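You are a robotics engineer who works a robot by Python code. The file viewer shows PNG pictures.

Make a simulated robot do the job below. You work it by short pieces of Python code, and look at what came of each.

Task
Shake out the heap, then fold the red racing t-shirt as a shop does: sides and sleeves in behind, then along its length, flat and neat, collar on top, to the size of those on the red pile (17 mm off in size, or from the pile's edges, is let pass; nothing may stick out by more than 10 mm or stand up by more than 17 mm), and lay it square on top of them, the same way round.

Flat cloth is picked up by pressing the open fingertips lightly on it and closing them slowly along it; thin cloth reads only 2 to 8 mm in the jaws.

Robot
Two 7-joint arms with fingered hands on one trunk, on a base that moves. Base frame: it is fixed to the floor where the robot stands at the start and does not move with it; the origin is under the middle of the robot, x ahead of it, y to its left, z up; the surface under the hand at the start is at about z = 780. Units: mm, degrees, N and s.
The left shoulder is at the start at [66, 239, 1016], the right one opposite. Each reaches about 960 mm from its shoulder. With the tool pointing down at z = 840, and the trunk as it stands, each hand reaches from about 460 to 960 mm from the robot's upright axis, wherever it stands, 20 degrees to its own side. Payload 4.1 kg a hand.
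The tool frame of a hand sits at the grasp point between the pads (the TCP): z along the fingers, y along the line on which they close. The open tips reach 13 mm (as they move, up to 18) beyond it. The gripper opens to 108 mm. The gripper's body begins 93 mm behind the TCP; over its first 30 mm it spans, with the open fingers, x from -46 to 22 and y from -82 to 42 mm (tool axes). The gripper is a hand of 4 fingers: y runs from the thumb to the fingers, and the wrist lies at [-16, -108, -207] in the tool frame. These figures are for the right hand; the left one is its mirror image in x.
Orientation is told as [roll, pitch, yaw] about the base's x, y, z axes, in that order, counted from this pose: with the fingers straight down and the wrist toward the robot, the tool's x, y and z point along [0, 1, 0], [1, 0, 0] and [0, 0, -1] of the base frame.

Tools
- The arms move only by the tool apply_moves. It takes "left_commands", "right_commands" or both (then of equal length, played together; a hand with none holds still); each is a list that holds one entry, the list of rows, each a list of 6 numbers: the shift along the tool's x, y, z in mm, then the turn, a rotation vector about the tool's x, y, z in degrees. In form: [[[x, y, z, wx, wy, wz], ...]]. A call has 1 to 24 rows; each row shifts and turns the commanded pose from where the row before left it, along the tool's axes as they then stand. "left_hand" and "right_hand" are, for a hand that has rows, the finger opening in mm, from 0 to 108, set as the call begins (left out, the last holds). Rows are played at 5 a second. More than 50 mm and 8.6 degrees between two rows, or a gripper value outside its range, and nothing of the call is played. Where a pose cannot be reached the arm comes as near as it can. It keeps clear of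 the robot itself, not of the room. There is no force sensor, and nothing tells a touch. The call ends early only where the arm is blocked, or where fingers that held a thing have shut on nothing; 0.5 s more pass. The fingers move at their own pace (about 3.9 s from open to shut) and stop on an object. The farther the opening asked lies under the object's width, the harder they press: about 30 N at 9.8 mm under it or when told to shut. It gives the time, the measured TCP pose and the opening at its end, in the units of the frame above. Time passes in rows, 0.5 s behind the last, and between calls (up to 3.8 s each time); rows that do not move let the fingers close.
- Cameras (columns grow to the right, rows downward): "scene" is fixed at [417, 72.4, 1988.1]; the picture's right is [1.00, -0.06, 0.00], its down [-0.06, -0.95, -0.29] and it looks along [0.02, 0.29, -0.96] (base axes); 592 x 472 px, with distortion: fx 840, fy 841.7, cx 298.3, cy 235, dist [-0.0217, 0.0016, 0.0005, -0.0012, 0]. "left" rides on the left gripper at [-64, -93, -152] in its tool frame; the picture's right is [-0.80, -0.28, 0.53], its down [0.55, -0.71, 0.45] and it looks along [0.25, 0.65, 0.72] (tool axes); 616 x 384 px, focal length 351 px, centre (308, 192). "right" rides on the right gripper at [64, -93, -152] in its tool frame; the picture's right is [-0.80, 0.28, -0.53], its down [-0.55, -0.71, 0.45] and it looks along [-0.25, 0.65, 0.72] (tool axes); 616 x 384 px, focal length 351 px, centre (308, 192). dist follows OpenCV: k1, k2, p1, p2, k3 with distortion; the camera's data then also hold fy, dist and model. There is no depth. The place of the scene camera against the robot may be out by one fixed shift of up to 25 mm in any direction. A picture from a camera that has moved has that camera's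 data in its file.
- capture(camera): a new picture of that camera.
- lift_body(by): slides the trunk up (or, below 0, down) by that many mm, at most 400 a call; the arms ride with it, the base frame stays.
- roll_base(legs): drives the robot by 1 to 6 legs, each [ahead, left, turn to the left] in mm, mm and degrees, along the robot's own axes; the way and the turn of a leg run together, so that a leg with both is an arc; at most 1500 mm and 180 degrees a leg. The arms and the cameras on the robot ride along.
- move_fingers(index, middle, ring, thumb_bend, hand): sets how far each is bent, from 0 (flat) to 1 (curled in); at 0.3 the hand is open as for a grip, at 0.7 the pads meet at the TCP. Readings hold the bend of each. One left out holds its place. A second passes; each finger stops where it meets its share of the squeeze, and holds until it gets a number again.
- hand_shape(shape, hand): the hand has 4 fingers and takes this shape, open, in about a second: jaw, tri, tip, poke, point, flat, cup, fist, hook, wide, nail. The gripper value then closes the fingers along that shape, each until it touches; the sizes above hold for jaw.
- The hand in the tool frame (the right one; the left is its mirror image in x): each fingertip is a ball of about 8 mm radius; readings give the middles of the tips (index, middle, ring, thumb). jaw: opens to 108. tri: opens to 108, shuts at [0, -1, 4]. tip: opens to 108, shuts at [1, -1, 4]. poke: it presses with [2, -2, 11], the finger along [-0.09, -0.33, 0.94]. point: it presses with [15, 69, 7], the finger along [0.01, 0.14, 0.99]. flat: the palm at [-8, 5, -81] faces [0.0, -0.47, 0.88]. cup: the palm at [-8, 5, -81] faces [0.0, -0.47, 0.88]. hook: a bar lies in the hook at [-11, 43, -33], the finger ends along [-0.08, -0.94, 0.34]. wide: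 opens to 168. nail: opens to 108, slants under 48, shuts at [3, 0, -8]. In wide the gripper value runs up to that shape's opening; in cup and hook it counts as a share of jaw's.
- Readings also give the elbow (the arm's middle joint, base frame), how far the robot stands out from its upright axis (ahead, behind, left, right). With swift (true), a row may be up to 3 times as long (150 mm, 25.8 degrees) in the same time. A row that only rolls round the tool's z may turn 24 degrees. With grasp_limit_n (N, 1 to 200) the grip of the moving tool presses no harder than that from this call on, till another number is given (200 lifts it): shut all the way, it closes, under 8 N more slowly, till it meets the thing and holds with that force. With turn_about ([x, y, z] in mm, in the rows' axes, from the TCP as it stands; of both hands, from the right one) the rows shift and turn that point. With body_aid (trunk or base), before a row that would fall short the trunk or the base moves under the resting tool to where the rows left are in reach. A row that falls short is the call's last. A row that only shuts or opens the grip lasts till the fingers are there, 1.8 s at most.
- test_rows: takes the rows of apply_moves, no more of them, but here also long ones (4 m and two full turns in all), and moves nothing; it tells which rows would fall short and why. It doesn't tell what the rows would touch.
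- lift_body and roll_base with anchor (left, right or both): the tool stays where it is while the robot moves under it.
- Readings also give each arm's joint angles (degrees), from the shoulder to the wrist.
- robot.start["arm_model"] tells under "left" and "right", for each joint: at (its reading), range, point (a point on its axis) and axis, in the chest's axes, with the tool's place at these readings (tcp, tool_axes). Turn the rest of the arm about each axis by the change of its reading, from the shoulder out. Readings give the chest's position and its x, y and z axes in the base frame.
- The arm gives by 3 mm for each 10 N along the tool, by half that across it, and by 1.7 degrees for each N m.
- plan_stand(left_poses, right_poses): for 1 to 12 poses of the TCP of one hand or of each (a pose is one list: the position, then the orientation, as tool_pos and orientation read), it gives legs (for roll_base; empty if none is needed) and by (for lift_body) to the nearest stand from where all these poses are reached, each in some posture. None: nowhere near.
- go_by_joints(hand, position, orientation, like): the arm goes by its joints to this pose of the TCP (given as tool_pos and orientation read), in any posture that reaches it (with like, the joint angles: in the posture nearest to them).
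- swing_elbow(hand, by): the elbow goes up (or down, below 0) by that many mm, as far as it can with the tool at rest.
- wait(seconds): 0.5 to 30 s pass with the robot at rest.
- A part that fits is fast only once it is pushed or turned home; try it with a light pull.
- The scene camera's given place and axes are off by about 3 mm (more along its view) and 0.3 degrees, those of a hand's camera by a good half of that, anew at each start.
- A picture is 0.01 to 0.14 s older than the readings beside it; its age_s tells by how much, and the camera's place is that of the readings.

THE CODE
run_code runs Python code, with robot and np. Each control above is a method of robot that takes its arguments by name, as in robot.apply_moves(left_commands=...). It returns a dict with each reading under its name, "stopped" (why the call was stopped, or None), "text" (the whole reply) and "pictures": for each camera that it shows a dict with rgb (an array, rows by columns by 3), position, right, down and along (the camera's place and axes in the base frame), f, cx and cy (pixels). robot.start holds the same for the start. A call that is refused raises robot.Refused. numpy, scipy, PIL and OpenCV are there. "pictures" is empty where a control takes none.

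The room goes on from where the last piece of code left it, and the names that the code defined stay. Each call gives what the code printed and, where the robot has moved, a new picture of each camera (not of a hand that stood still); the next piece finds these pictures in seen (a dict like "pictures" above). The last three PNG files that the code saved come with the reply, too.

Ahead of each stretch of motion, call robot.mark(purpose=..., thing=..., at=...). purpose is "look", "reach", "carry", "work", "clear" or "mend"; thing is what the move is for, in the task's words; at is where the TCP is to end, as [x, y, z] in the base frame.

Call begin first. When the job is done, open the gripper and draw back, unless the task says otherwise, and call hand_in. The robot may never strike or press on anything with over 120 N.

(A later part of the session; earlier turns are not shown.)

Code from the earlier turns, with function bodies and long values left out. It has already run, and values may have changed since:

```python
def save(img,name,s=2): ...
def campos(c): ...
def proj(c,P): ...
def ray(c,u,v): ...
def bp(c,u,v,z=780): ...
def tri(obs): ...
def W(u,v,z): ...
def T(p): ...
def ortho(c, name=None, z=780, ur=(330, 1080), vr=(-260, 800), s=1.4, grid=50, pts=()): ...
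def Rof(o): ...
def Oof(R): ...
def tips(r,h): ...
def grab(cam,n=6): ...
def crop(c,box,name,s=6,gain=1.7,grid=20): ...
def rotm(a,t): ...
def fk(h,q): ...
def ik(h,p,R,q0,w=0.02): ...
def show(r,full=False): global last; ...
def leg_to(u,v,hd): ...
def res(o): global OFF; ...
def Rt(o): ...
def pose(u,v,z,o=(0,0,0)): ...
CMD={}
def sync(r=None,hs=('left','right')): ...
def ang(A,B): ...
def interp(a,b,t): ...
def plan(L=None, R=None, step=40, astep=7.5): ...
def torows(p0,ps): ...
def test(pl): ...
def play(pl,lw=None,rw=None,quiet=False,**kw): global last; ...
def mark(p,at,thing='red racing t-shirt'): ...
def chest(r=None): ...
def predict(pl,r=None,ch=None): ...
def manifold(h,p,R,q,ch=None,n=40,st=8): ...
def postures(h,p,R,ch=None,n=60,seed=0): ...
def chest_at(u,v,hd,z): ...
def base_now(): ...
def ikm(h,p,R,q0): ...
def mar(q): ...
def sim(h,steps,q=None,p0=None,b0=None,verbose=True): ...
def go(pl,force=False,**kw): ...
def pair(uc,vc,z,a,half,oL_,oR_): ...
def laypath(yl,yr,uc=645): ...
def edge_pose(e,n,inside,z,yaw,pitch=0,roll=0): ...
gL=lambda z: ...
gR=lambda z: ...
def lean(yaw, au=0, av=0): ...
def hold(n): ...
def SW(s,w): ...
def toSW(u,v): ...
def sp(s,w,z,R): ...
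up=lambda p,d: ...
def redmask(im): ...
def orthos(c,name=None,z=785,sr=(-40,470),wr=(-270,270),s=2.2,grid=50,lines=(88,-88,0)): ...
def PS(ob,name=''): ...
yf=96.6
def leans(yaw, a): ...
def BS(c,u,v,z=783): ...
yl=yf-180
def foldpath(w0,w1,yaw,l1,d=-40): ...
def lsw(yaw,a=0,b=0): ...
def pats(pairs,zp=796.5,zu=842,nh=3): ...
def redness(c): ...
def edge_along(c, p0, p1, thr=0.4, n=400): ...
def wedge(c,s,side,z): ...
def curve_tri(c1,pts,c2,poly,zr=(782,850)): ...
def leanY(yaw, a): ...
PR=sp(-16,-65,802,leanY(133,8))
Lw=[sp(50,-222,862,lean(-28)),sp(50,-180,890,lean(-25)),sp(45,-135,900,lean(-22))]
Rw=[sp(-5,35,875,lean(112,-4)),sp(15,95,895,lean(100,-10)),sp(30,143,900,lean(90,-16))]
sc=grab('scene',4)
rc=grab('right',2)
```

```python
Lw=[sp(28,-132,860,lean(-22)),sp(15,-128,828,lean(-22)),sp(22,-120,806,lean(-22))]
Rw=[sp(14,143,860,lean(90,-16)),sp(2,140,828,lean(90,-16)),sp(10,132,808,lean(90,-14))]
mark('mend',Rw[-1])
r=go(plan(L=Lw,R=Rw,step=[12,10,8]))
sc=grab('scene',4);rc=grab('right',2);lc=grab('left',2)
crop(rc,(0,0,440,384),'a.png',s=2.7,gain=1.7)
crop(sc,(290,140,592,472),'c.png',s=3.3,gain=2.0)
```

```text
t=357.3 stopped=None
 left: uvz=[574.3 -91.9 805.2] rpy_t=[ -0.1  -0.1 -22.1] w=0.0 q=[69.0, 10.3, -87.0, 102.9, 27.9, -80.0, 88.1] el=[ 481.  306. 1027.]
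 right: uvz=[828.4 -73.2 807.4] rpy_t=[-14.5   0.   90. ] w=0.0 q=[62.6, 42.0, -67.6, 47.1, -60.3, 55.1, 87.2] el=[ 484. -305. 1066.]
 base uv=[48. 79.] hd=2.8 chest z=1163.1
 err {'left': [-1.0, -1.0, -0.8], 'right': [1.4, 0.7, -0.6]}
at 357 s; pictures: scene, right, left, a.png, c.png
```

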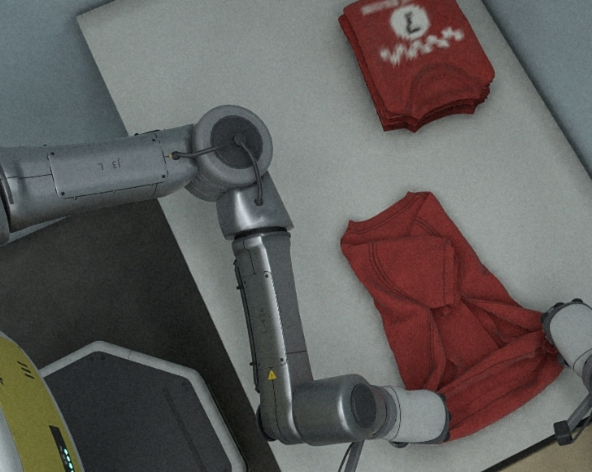

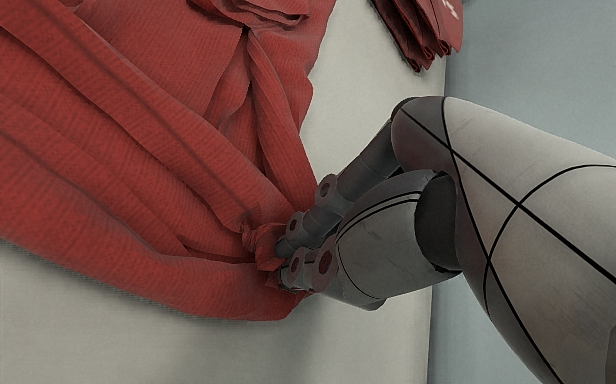

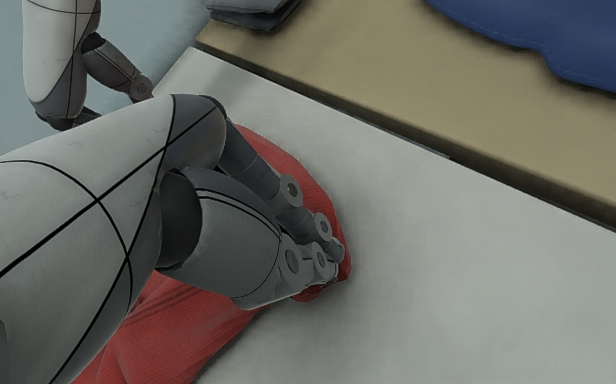

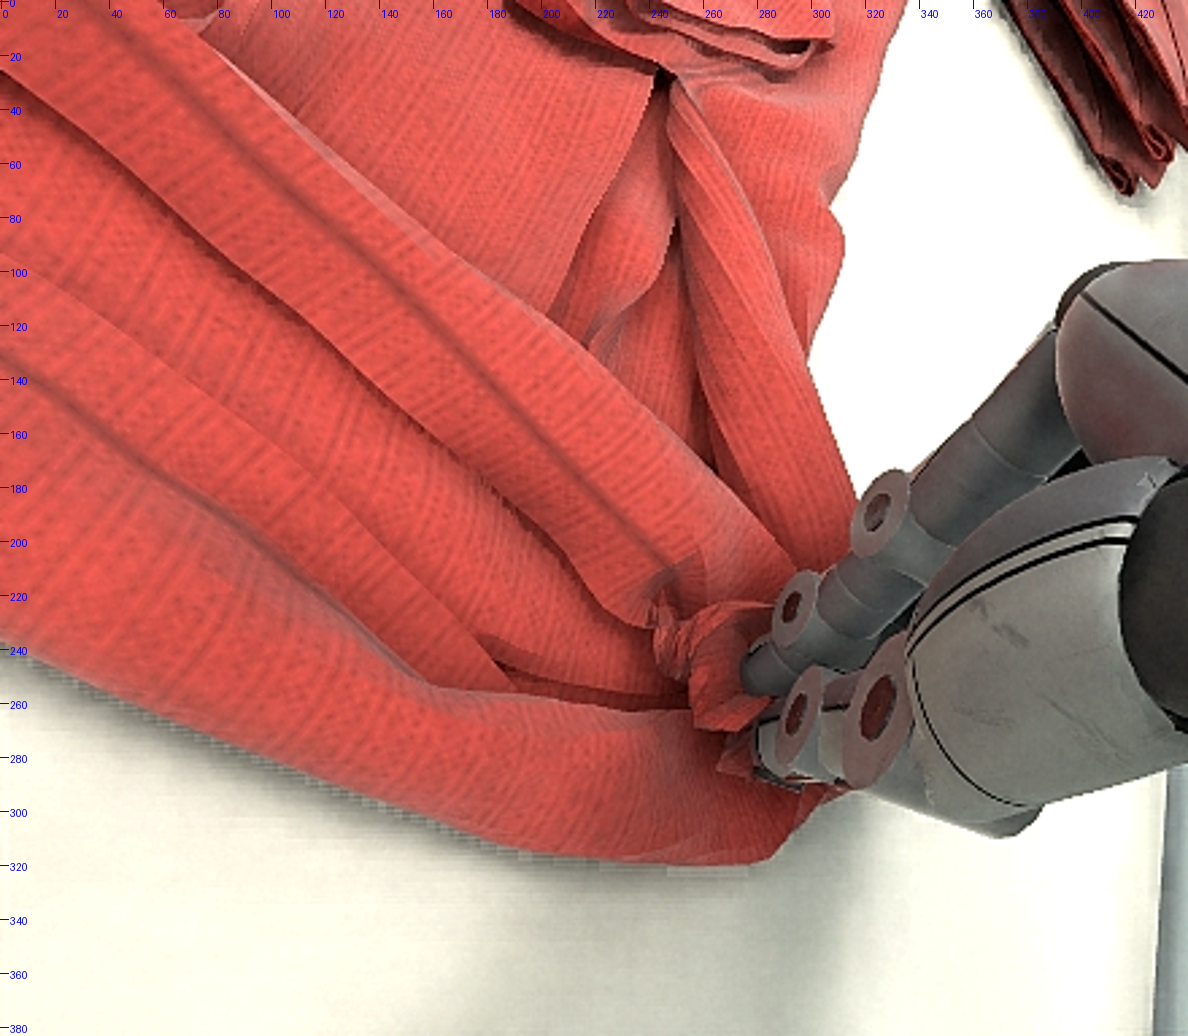

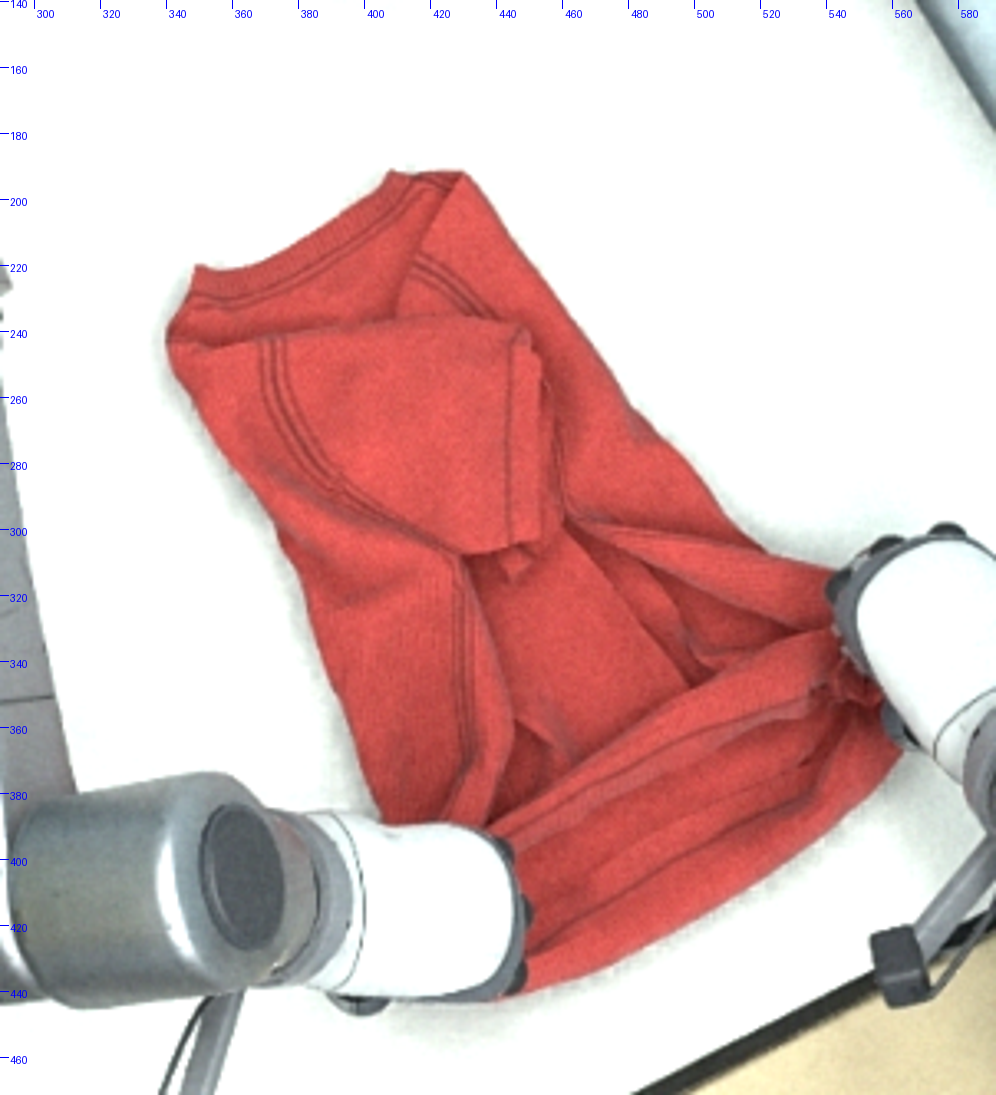

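```python
Lw=[sp(22,-121,809,lean(-22)),sp(20,-122,848,lean(-28)),sp(-15,-85,865,leans(-80,0))]
Rw=[sp(10,133,811,lean(90,-14)),sp(8,130,850,lean(92,-10)),sp(-20,75,862,leans(yf,0))]
mark('mend',Rw[-1])
r=go(plan(L=Lw,R=Rw,step=[0.6,14,22]),lw=32,rw=32)
sc=grab('scene',6);rc=grab('right',3);lc=grab('left',3)
crop(rc,(0,0,440,384),'a.png',s=2.7,gain=1.7)
crop(lc,(100,130,520,384),'b.png',s=2.8,gain=2.1)
orthos(sc,'c.png',z=795,sr=(-90,200),wr=(-180,190),s=3)
```

```text
t=362.0 stopped=None
 left: uvz=[ 613.8 -124.6  864.1] rpy_t=[ -0.1   0.1 -80.1] w=32.0 q=[84.9, 15.7, -85.6, 91.7, 75.1, -41.2, 14.6] el=[ 510.  309. 1139.]
 right: uvz=[ 775.2 -109.7  861.5] rpy_t=[-0.3  0.3 96.6] w=34.2 q=[66.9, 46.6, -69.4, 47.6, -56.2, 74.8, 90.2] el=[ 484. -324. 1102.]
 base uv=[48. 79.] hd=2.8 chest z=1161.9
 err {'left': [-0.5, -0.9, -0.9], 'right': [1.4, 0.6, -0.5]}
at 362 s; pictures: scene, right, left, a.png, b.png, c.png
```

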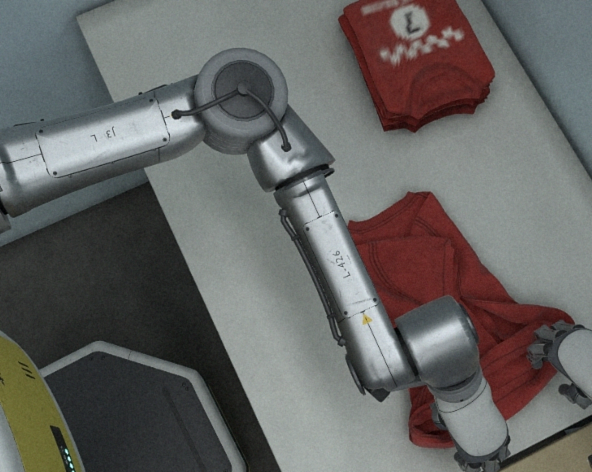

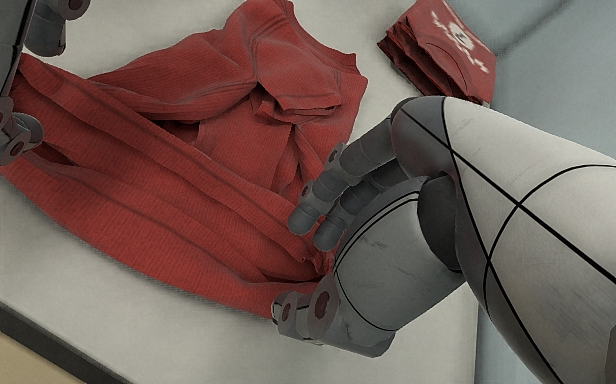

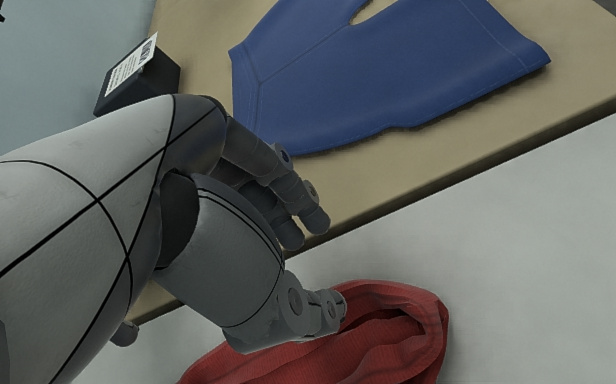

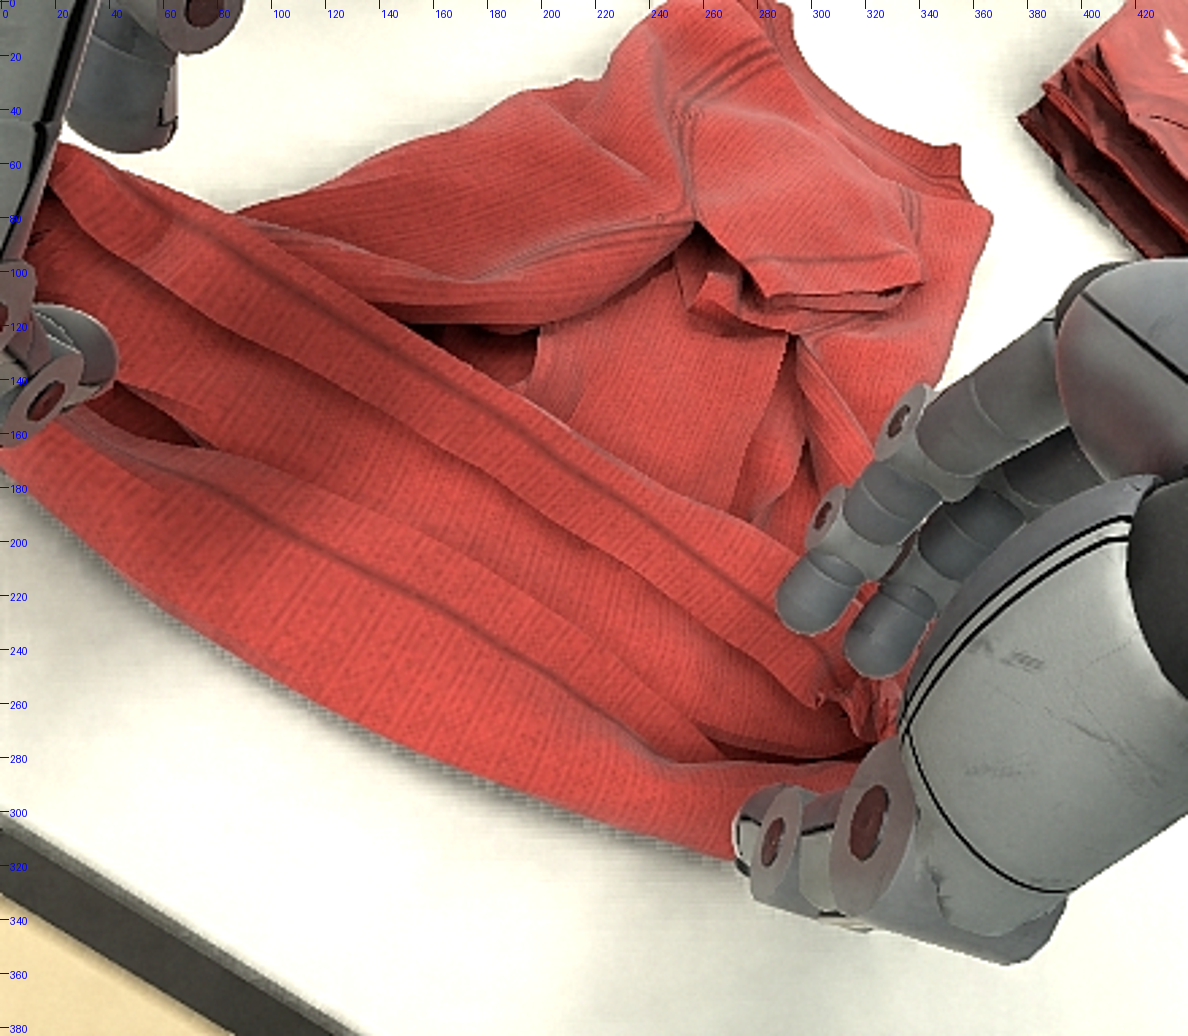

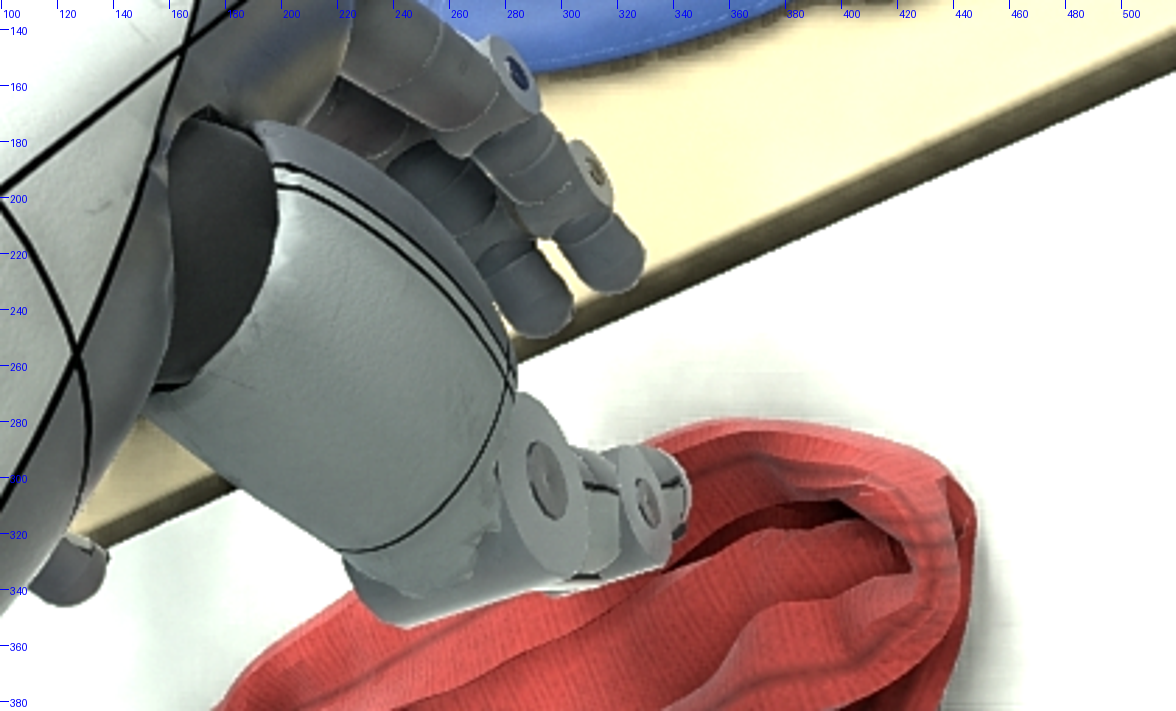

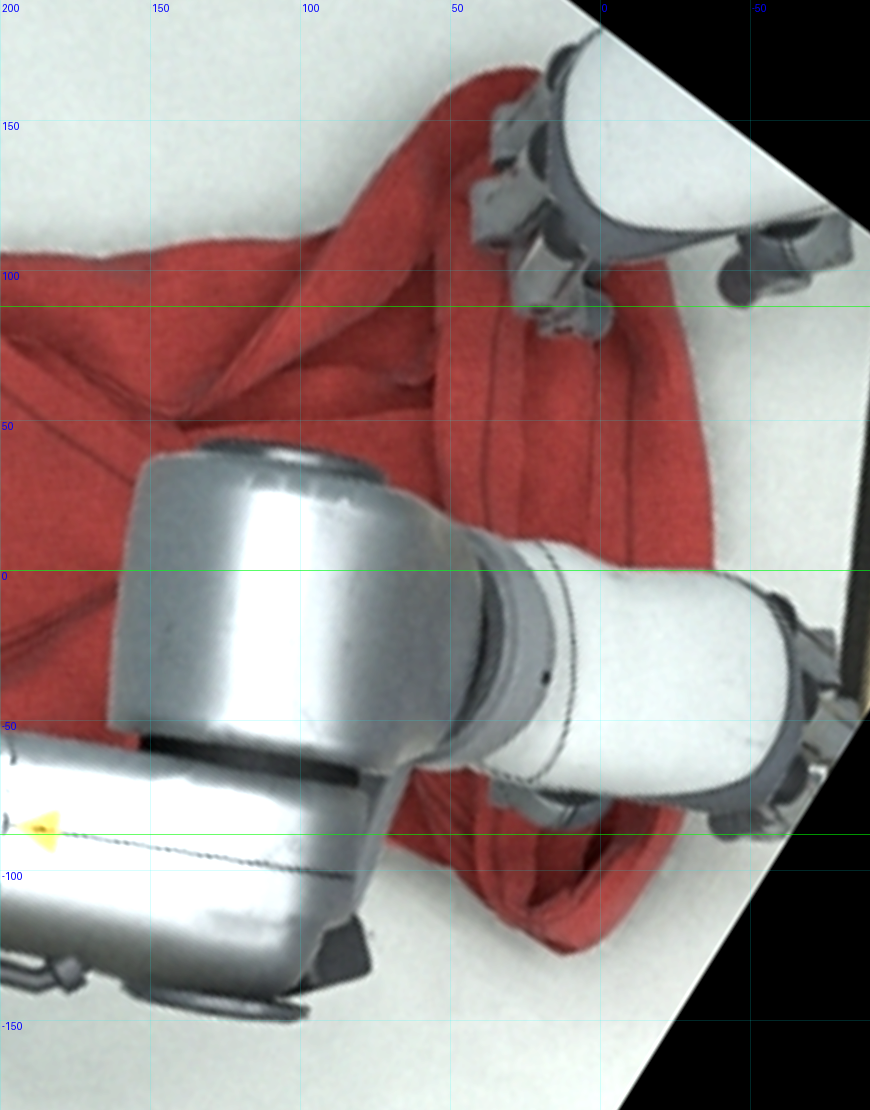

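```python
def s2px(c,s,w,z): p=SW(s,w);return proj(c,W(p[0],p[1],z))[0]
stl=[s2px(sc,-10,w,795) for w in (0,20,40,60,75)];edg=[s2px(sc,2.5,w,795) for w in (0,20,40,60,75)];bk=[s2px(sc,26,w,795) for w in (10,30,50,70,80)]
print('stitch',curve_tri(rc,[(160,224),(190,243),(215,258),(235,272)],sc,stl))
print('edge',curve_tri(rc,[(180,208),(220,232),(250,260)],sc,edg))
print('back edge',curve_tri(rc,[(200,193),(240,218),(270,238)],sc,bk))
crop(sc,(400,390,470,460),'a.png',s=12,gain=2.1,grid=10)
crop(lc,(370,270,460,384),'b.png',s=8,gain=2.2,grid=10)
```

```text
stitch [([-10.0, 3.0], 796.0, 0.1), ([-10.0, 25.0], 794.0, 0.1), ([-10.0, 44.0], 793.5, 0.1), ([-10.0, 61.0], 790.5, 0.1)]
edge [([3.0, 8.0], 803.0, 0.2), ([3.0, 38.0], 803.5, 0.1), ([2.0, 67.0], 792.5, 0.1)]
back edge [([26.0, 13.0], 794.0, 0.1), ([26.0, 46.0], 794.0, 0.1), ([26.0, 74.0], 793.0, 0.1)]
at 362 s; pictures: a.png, b.png
```

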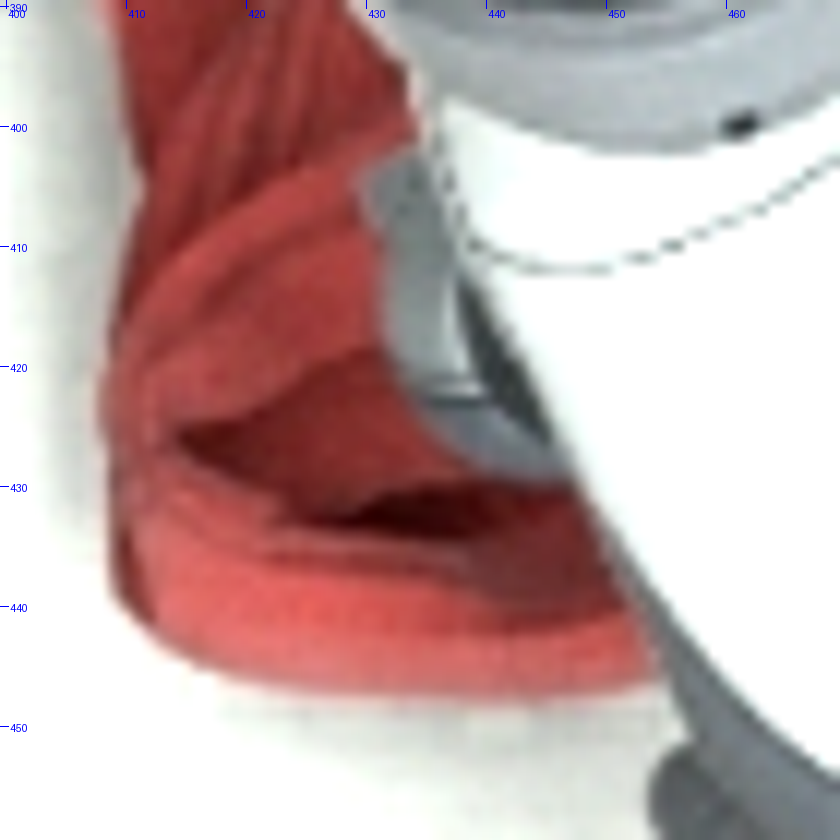

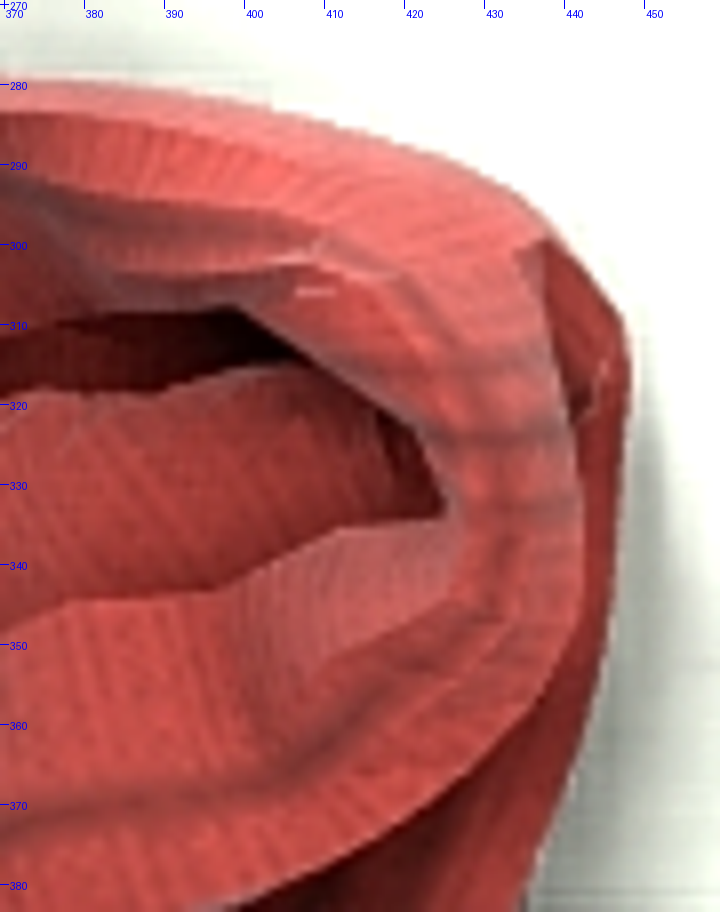

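```python
PS([(sc,415,427),(lc,425,333)],'mouth end')
PS([(sc,425,434),(lc,399,308)],'edge a')
print('outer',curve_tri(lc,[(370,280),(400,283),(425,290)],sc,[(412,443),(420,446),(435,447.5),(452,447)]))
print([BS(lc,*p,800).tolist() for p in [(380,309),(350,322),(340,332),(380,319),(380,344)]])
```

```text
mouth end [  22.4 -113.2] [582.  -89.8 807.2] [[0.4, -0.3], [0.9, -0.7]]
edge a [   7.6 -108.1] [ 588.7 -103.9  817.9] [[0.5, -0.6], [1.4, -1.1]]
outer [([-23.0, -92.0], 798.0, 0.1), ([-11.0, -110.0], 800.5, 0.1), ([-2.0, -121.0], 797.0, 0.0)]
[[-2.0, -91.0], [-3.0, -69.0], [-0.0, -61.0], [3.0, -89.0], [16.0, -83.0]]
at 362 s; pictures: none, as the robot has not moved
```

```python
PL=sp(-12,-82,804,leans(yl,10));PR=sp(-8,56,798.5,leans(yf,-6))
mark('mend',PR)
r=go(plan(L=[up(PL,30),up(PL,8),PL],R=[up(PR,30),up(PR,8),PR],step=[18,12,4]),lw=26,rw=21,quiet=True)
rc=grab('right',1);crop(rc,(150,150,440,384),'c.png',s=3,gain=1.8)
r=play(hold(2),lw=0,rw=0,quiet=True)
r=go(plan(L=[sp(-14,-82,822,leans(yl,6)),sp(-22,-84,868,leans(yl,0))],R=[sp(-10,56,818,leans(yf,-4)),sp(-22,62,868,leans(yf,0))],step=[8,12]))
sc=grab('scene',4);rc=grab('right',2);lc=grab('left',2)
crop(rc,(0,0,440,384),'a.png',s=2.7,gain=1.7)
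crop(lc,(100,130,520,384),'b.png',s=2.8,gain=2.1)
```

```text
t=368.7 stopped=None
 left: uvz=[ 616.  -131.8  867. ] rpy_t=[  0.    0.  -83.6] w=0.0 q=[85.8, 14.5, -85.2, 89.1, 80.5, -40.8, 7.5] el=[ 509.  300. 1144.]
 right: uvz=[ 762.4 -113.   866.4] rpy_t=[-0.1  0.1 96.6] w=0.0 q=[66.0, 49.0, -69.0, 52.1, -56.4, 73.8, 92.1] el=[ 477. -338. 1106.]
 base uv=[48. 79.] hd=2.8 chest z=1163.3
 err {'left': [-0.1, -1.2, -1.0], 'right': [1.3, 0.7, -1.6]}
at 369 s; pictures: scene, right, left, c.png, a.png, b.png
```

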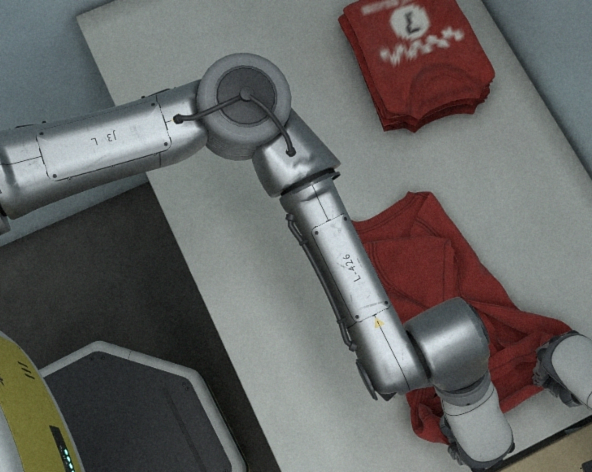

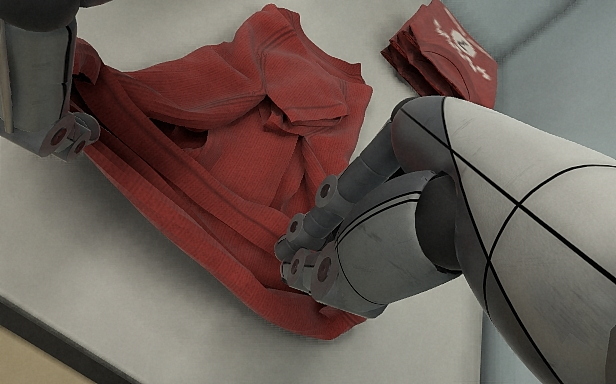

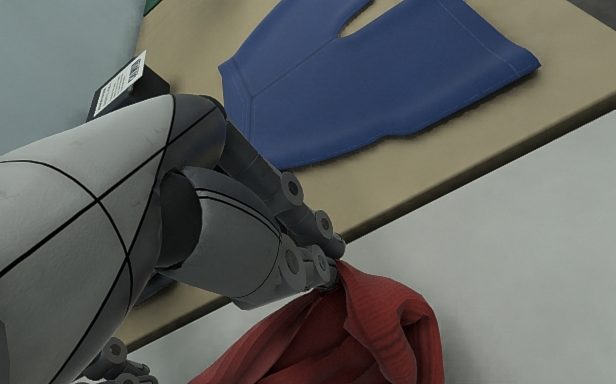

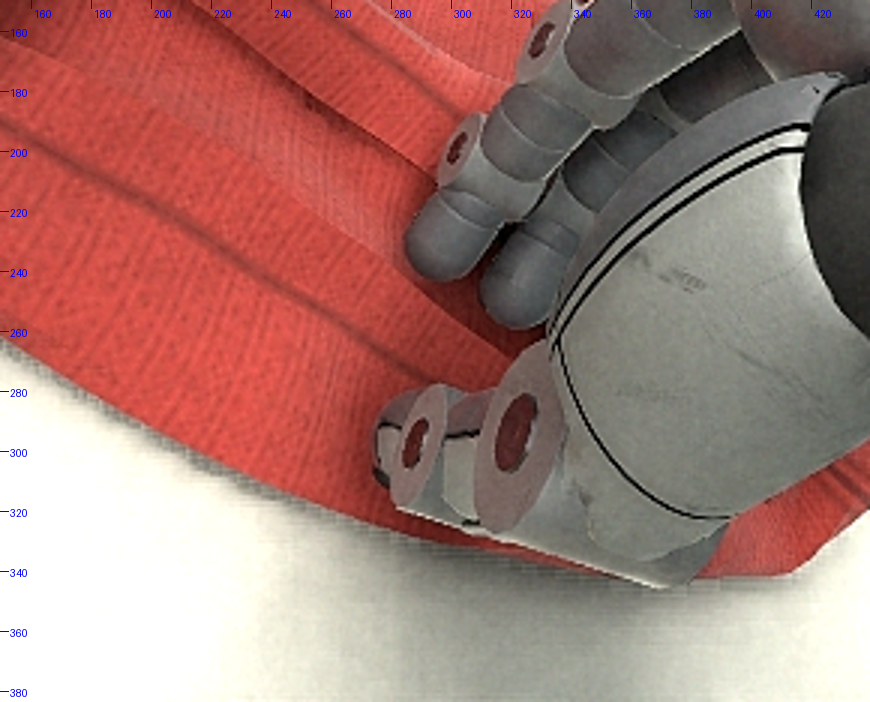

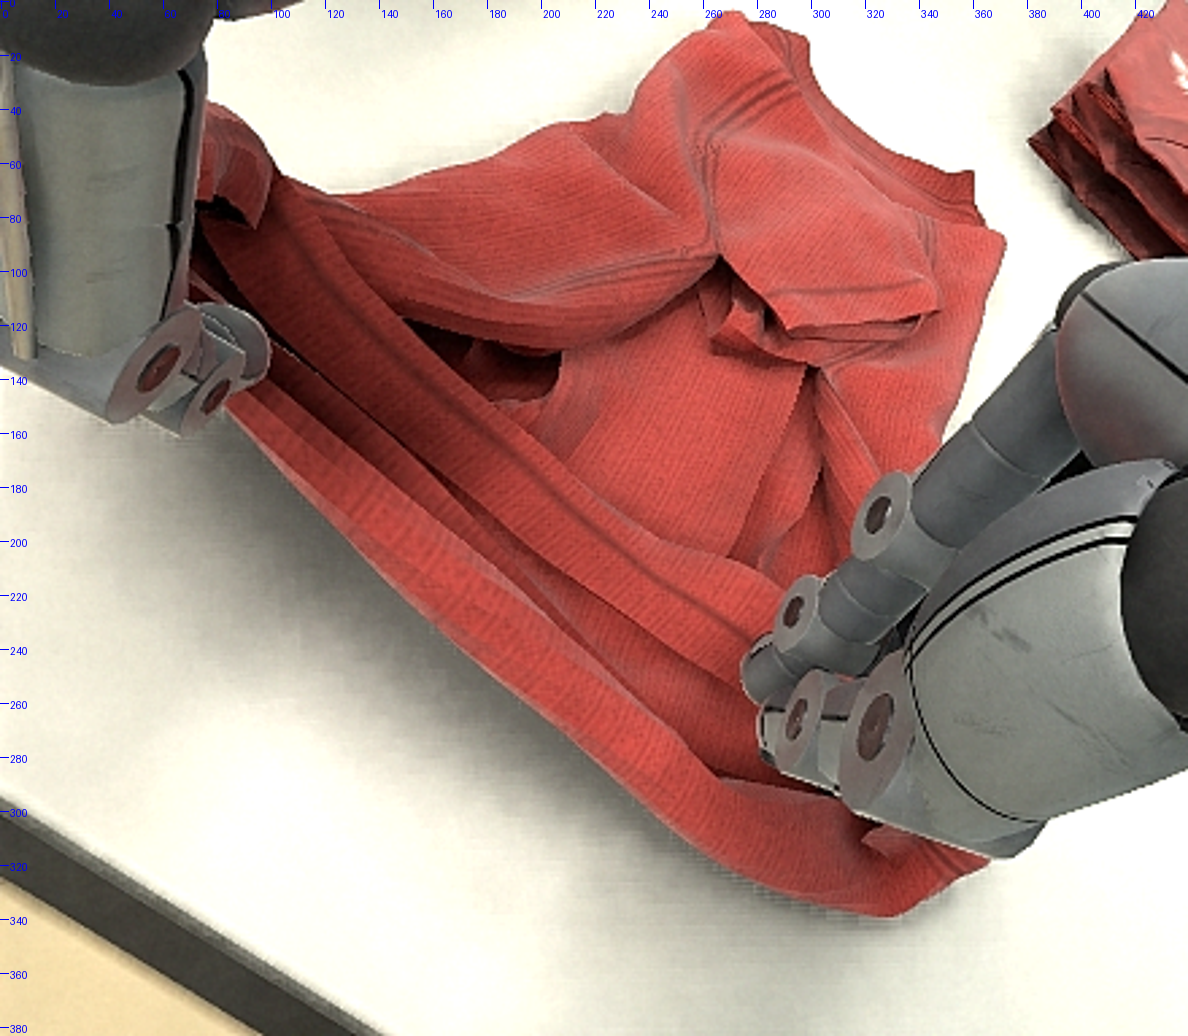

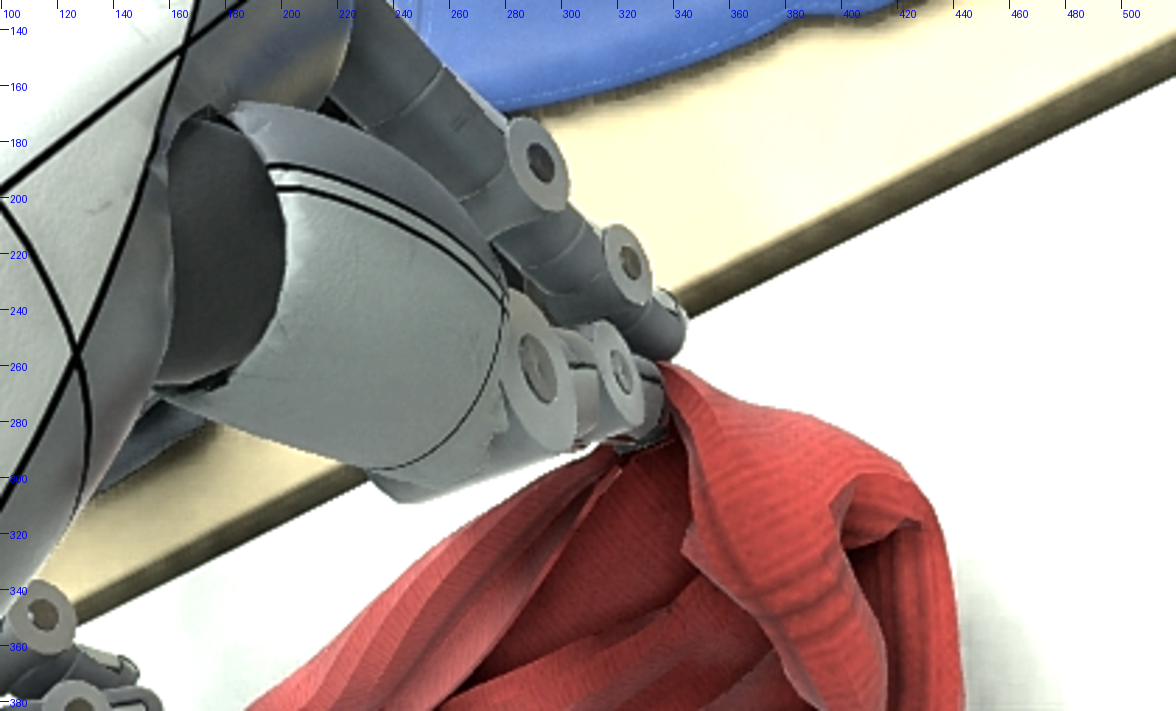

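```python
Lw=[sp(-38,-84,835,leans(yl,-5)),sp(-44,-84,803,leans(yl,-8))]
mark('mend',Lw[-1])
r=go(plan(L=Lw,step=[12,9]),quiet=True)
Lw=[sp(-46,-84,806,leans(yl,-6)),sp(-44,-86,850,leans(yl,0)),sp(120,-70,890,lean(-45)),sp(285,0,850,lean(0))]
Rw=[CMD['right'],sp(-24,60,866,leans(yf,0)),sp(-30,50,858,leans(yf,0)),sp(-35,42,848,leans(yf,0))]
r=go(plan(L=Lw,R=Rw,step=[0.7,16,38,38]),lw=28,rw=24)
sc=grab('scene',6);rc=grab('right',3);lc=grab('left',3)
crop(rc,(0,0,440,384),'a.png',s=2.7,gain=1.7)
orthos(sc,'c.png',z=790,sr=(-90,380),wr=(-180,190),s=2.5)
```

```text
t=376.1 stopped=None
 left: uvz=[663.8 183.9 848.8] rpy_t=[-0.1 -0.1  0. ] w=29.2 q=[66.1, 44.8, -81.7, 118.6, 32.4, -79.0, 92.5] el=[ 442.  523. 1087.]
 right: uvz=[ 743.8 -128.3  846.9] rpy_t=[-0.1  0.1 96.6] w=25.9 q=[62.8, 51.9, -68.5, 56.6, -56.7, 71.8, 91.7] el=[ 461. -360. 1096.]
 base uv=[48. 79.] hd=2.8 chest z=1162.6
 err {'left': [-0.4, -0.2, -1.2], 'right': [1.1, 0.7, -1.1]}
at 376 s; pictures: scene, right, left, a.png, c.png
```

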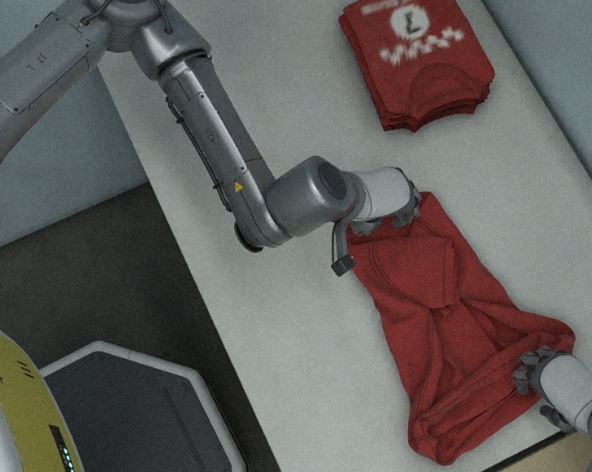

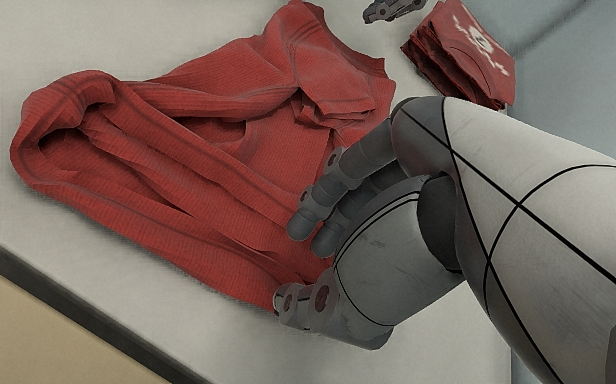

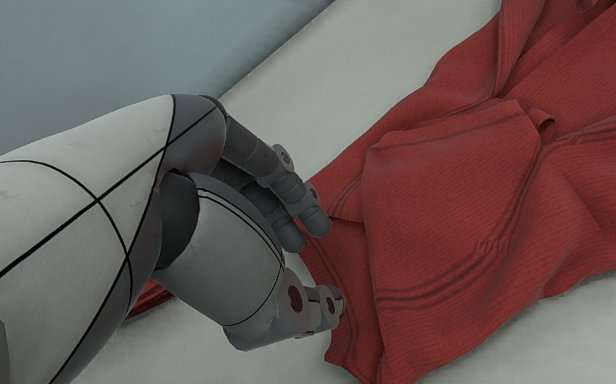

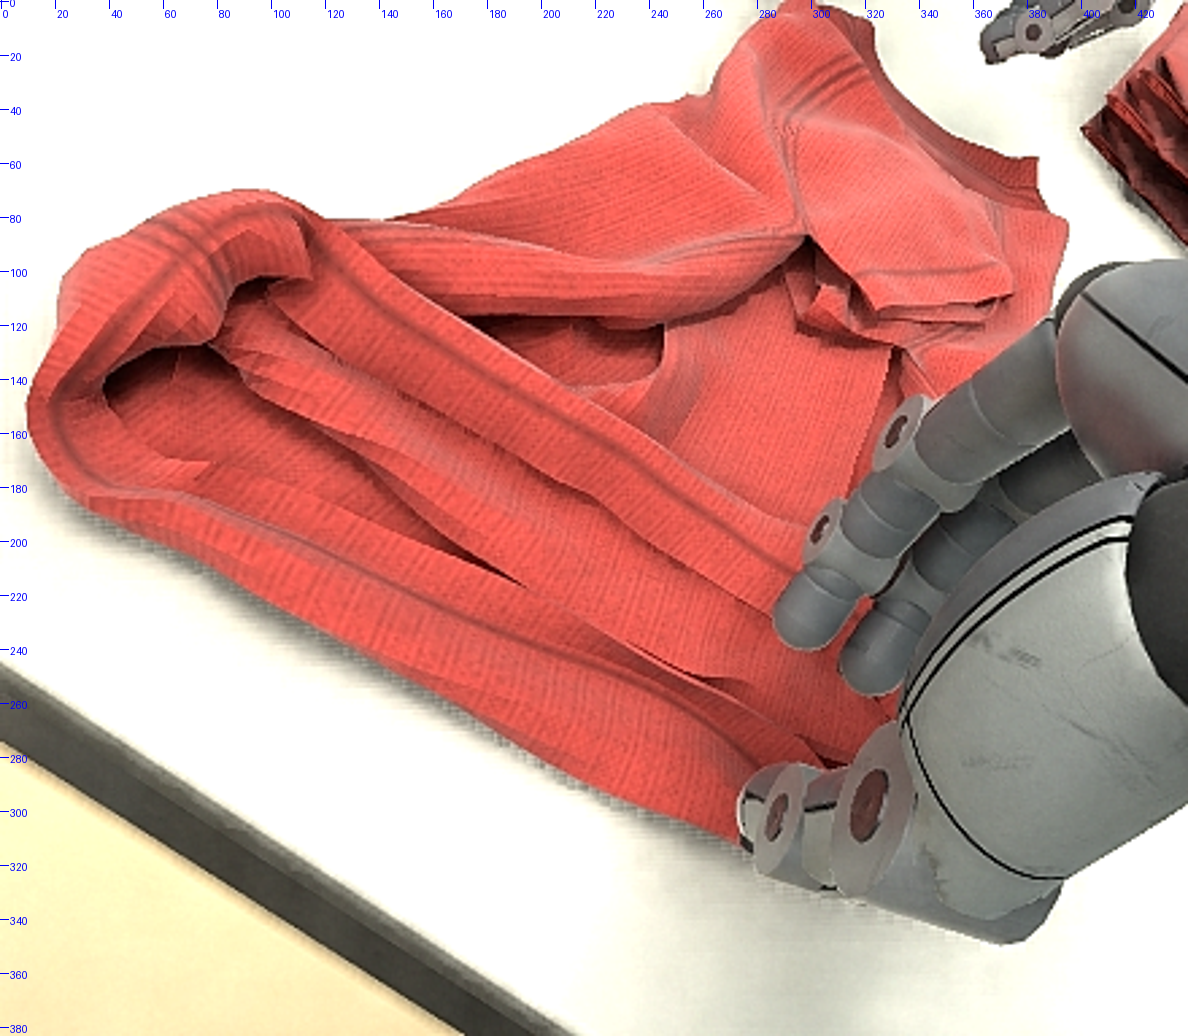

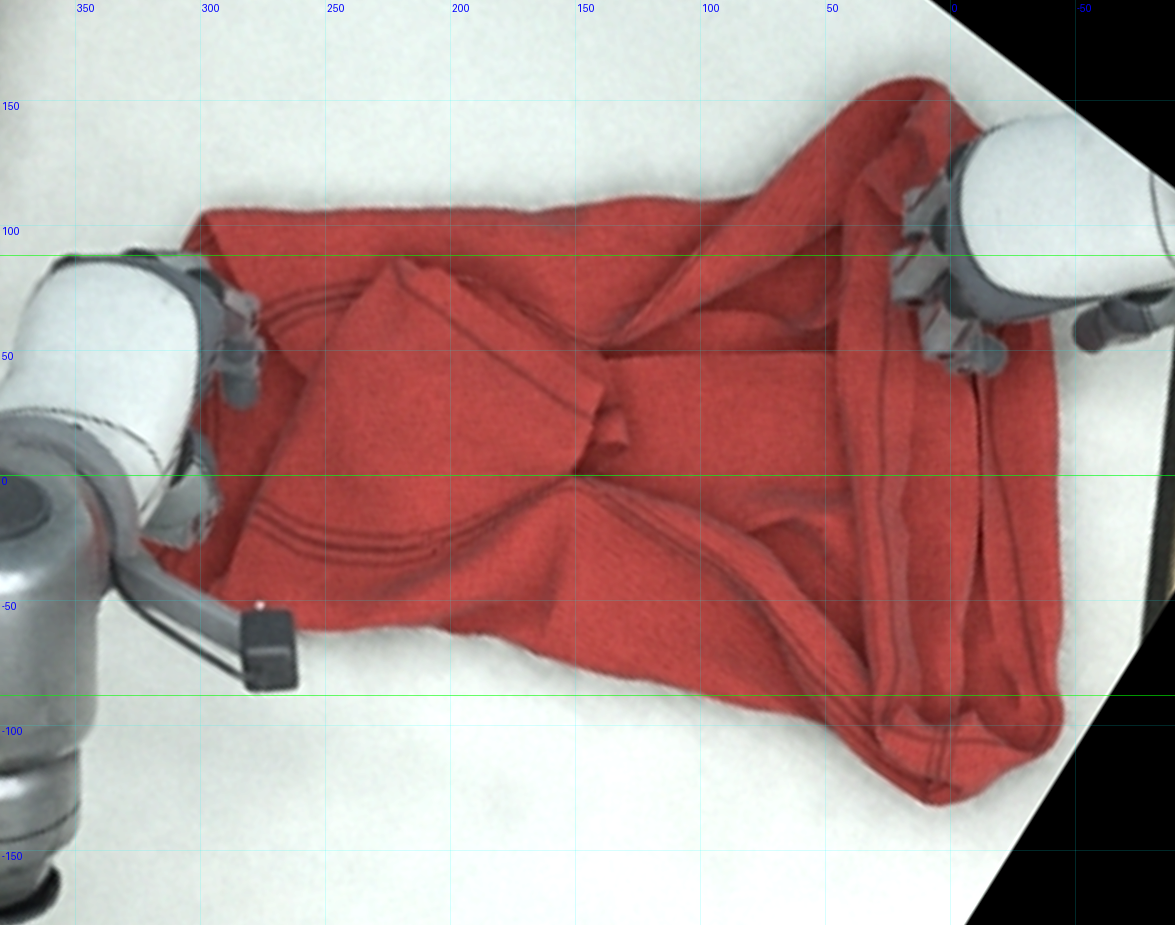

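```python
PL=sp(294,25,791.6,lean(6.6));PR=sp(-36,38,798,lsw(yf,6,4))
mark('mend',PR)
r=go(plan(L=[up(PL,25),up(PL,7),PL],R=[up(PR,25),up(PR,7),PR],step=[20,12,4]),quiet=True)
r=go(plan(L=[sp(385,20,791.6,lean(6.6))],R=[PR],step=6))
sc=grab('scene',6);rc=grab('right',3)
crop(rc,(0,0,440,384),'a.png',s=2.7,gain=1.7)
orthos(sc,'c.png',z=790,sr=(-90,450),wr=(-180,190),s=2.2)
```

```text
t=381.5 stopped=None
 left: uvz=[672.9 283.7 793.2] rpy_t=[-0.3 -0.4  6.5] w=29.5 q=[58.2, 53.4, -82.9, 115.3, 26.1, -70.7, 93.4] el=[ 393.  579. 1070.]
 right: uvz=[ 740.7 -129.   796.9] rpy_t=[ 3.6  6.1 96.9] w=25.6 q=[63.3, 47.2, -73.0, 50.9, -60.3, 72.1, 92.5] el=[ 473. -334. 1082.]
 base uv=[48. 79.] hd=2.8 chest z=1162.5
 err {'left': [0.3, -2.1, 1.6], 'right': [1.8, 1.4, -1.1]}
at 382 s; pictures: scene, right, left, a.png, c.png
```

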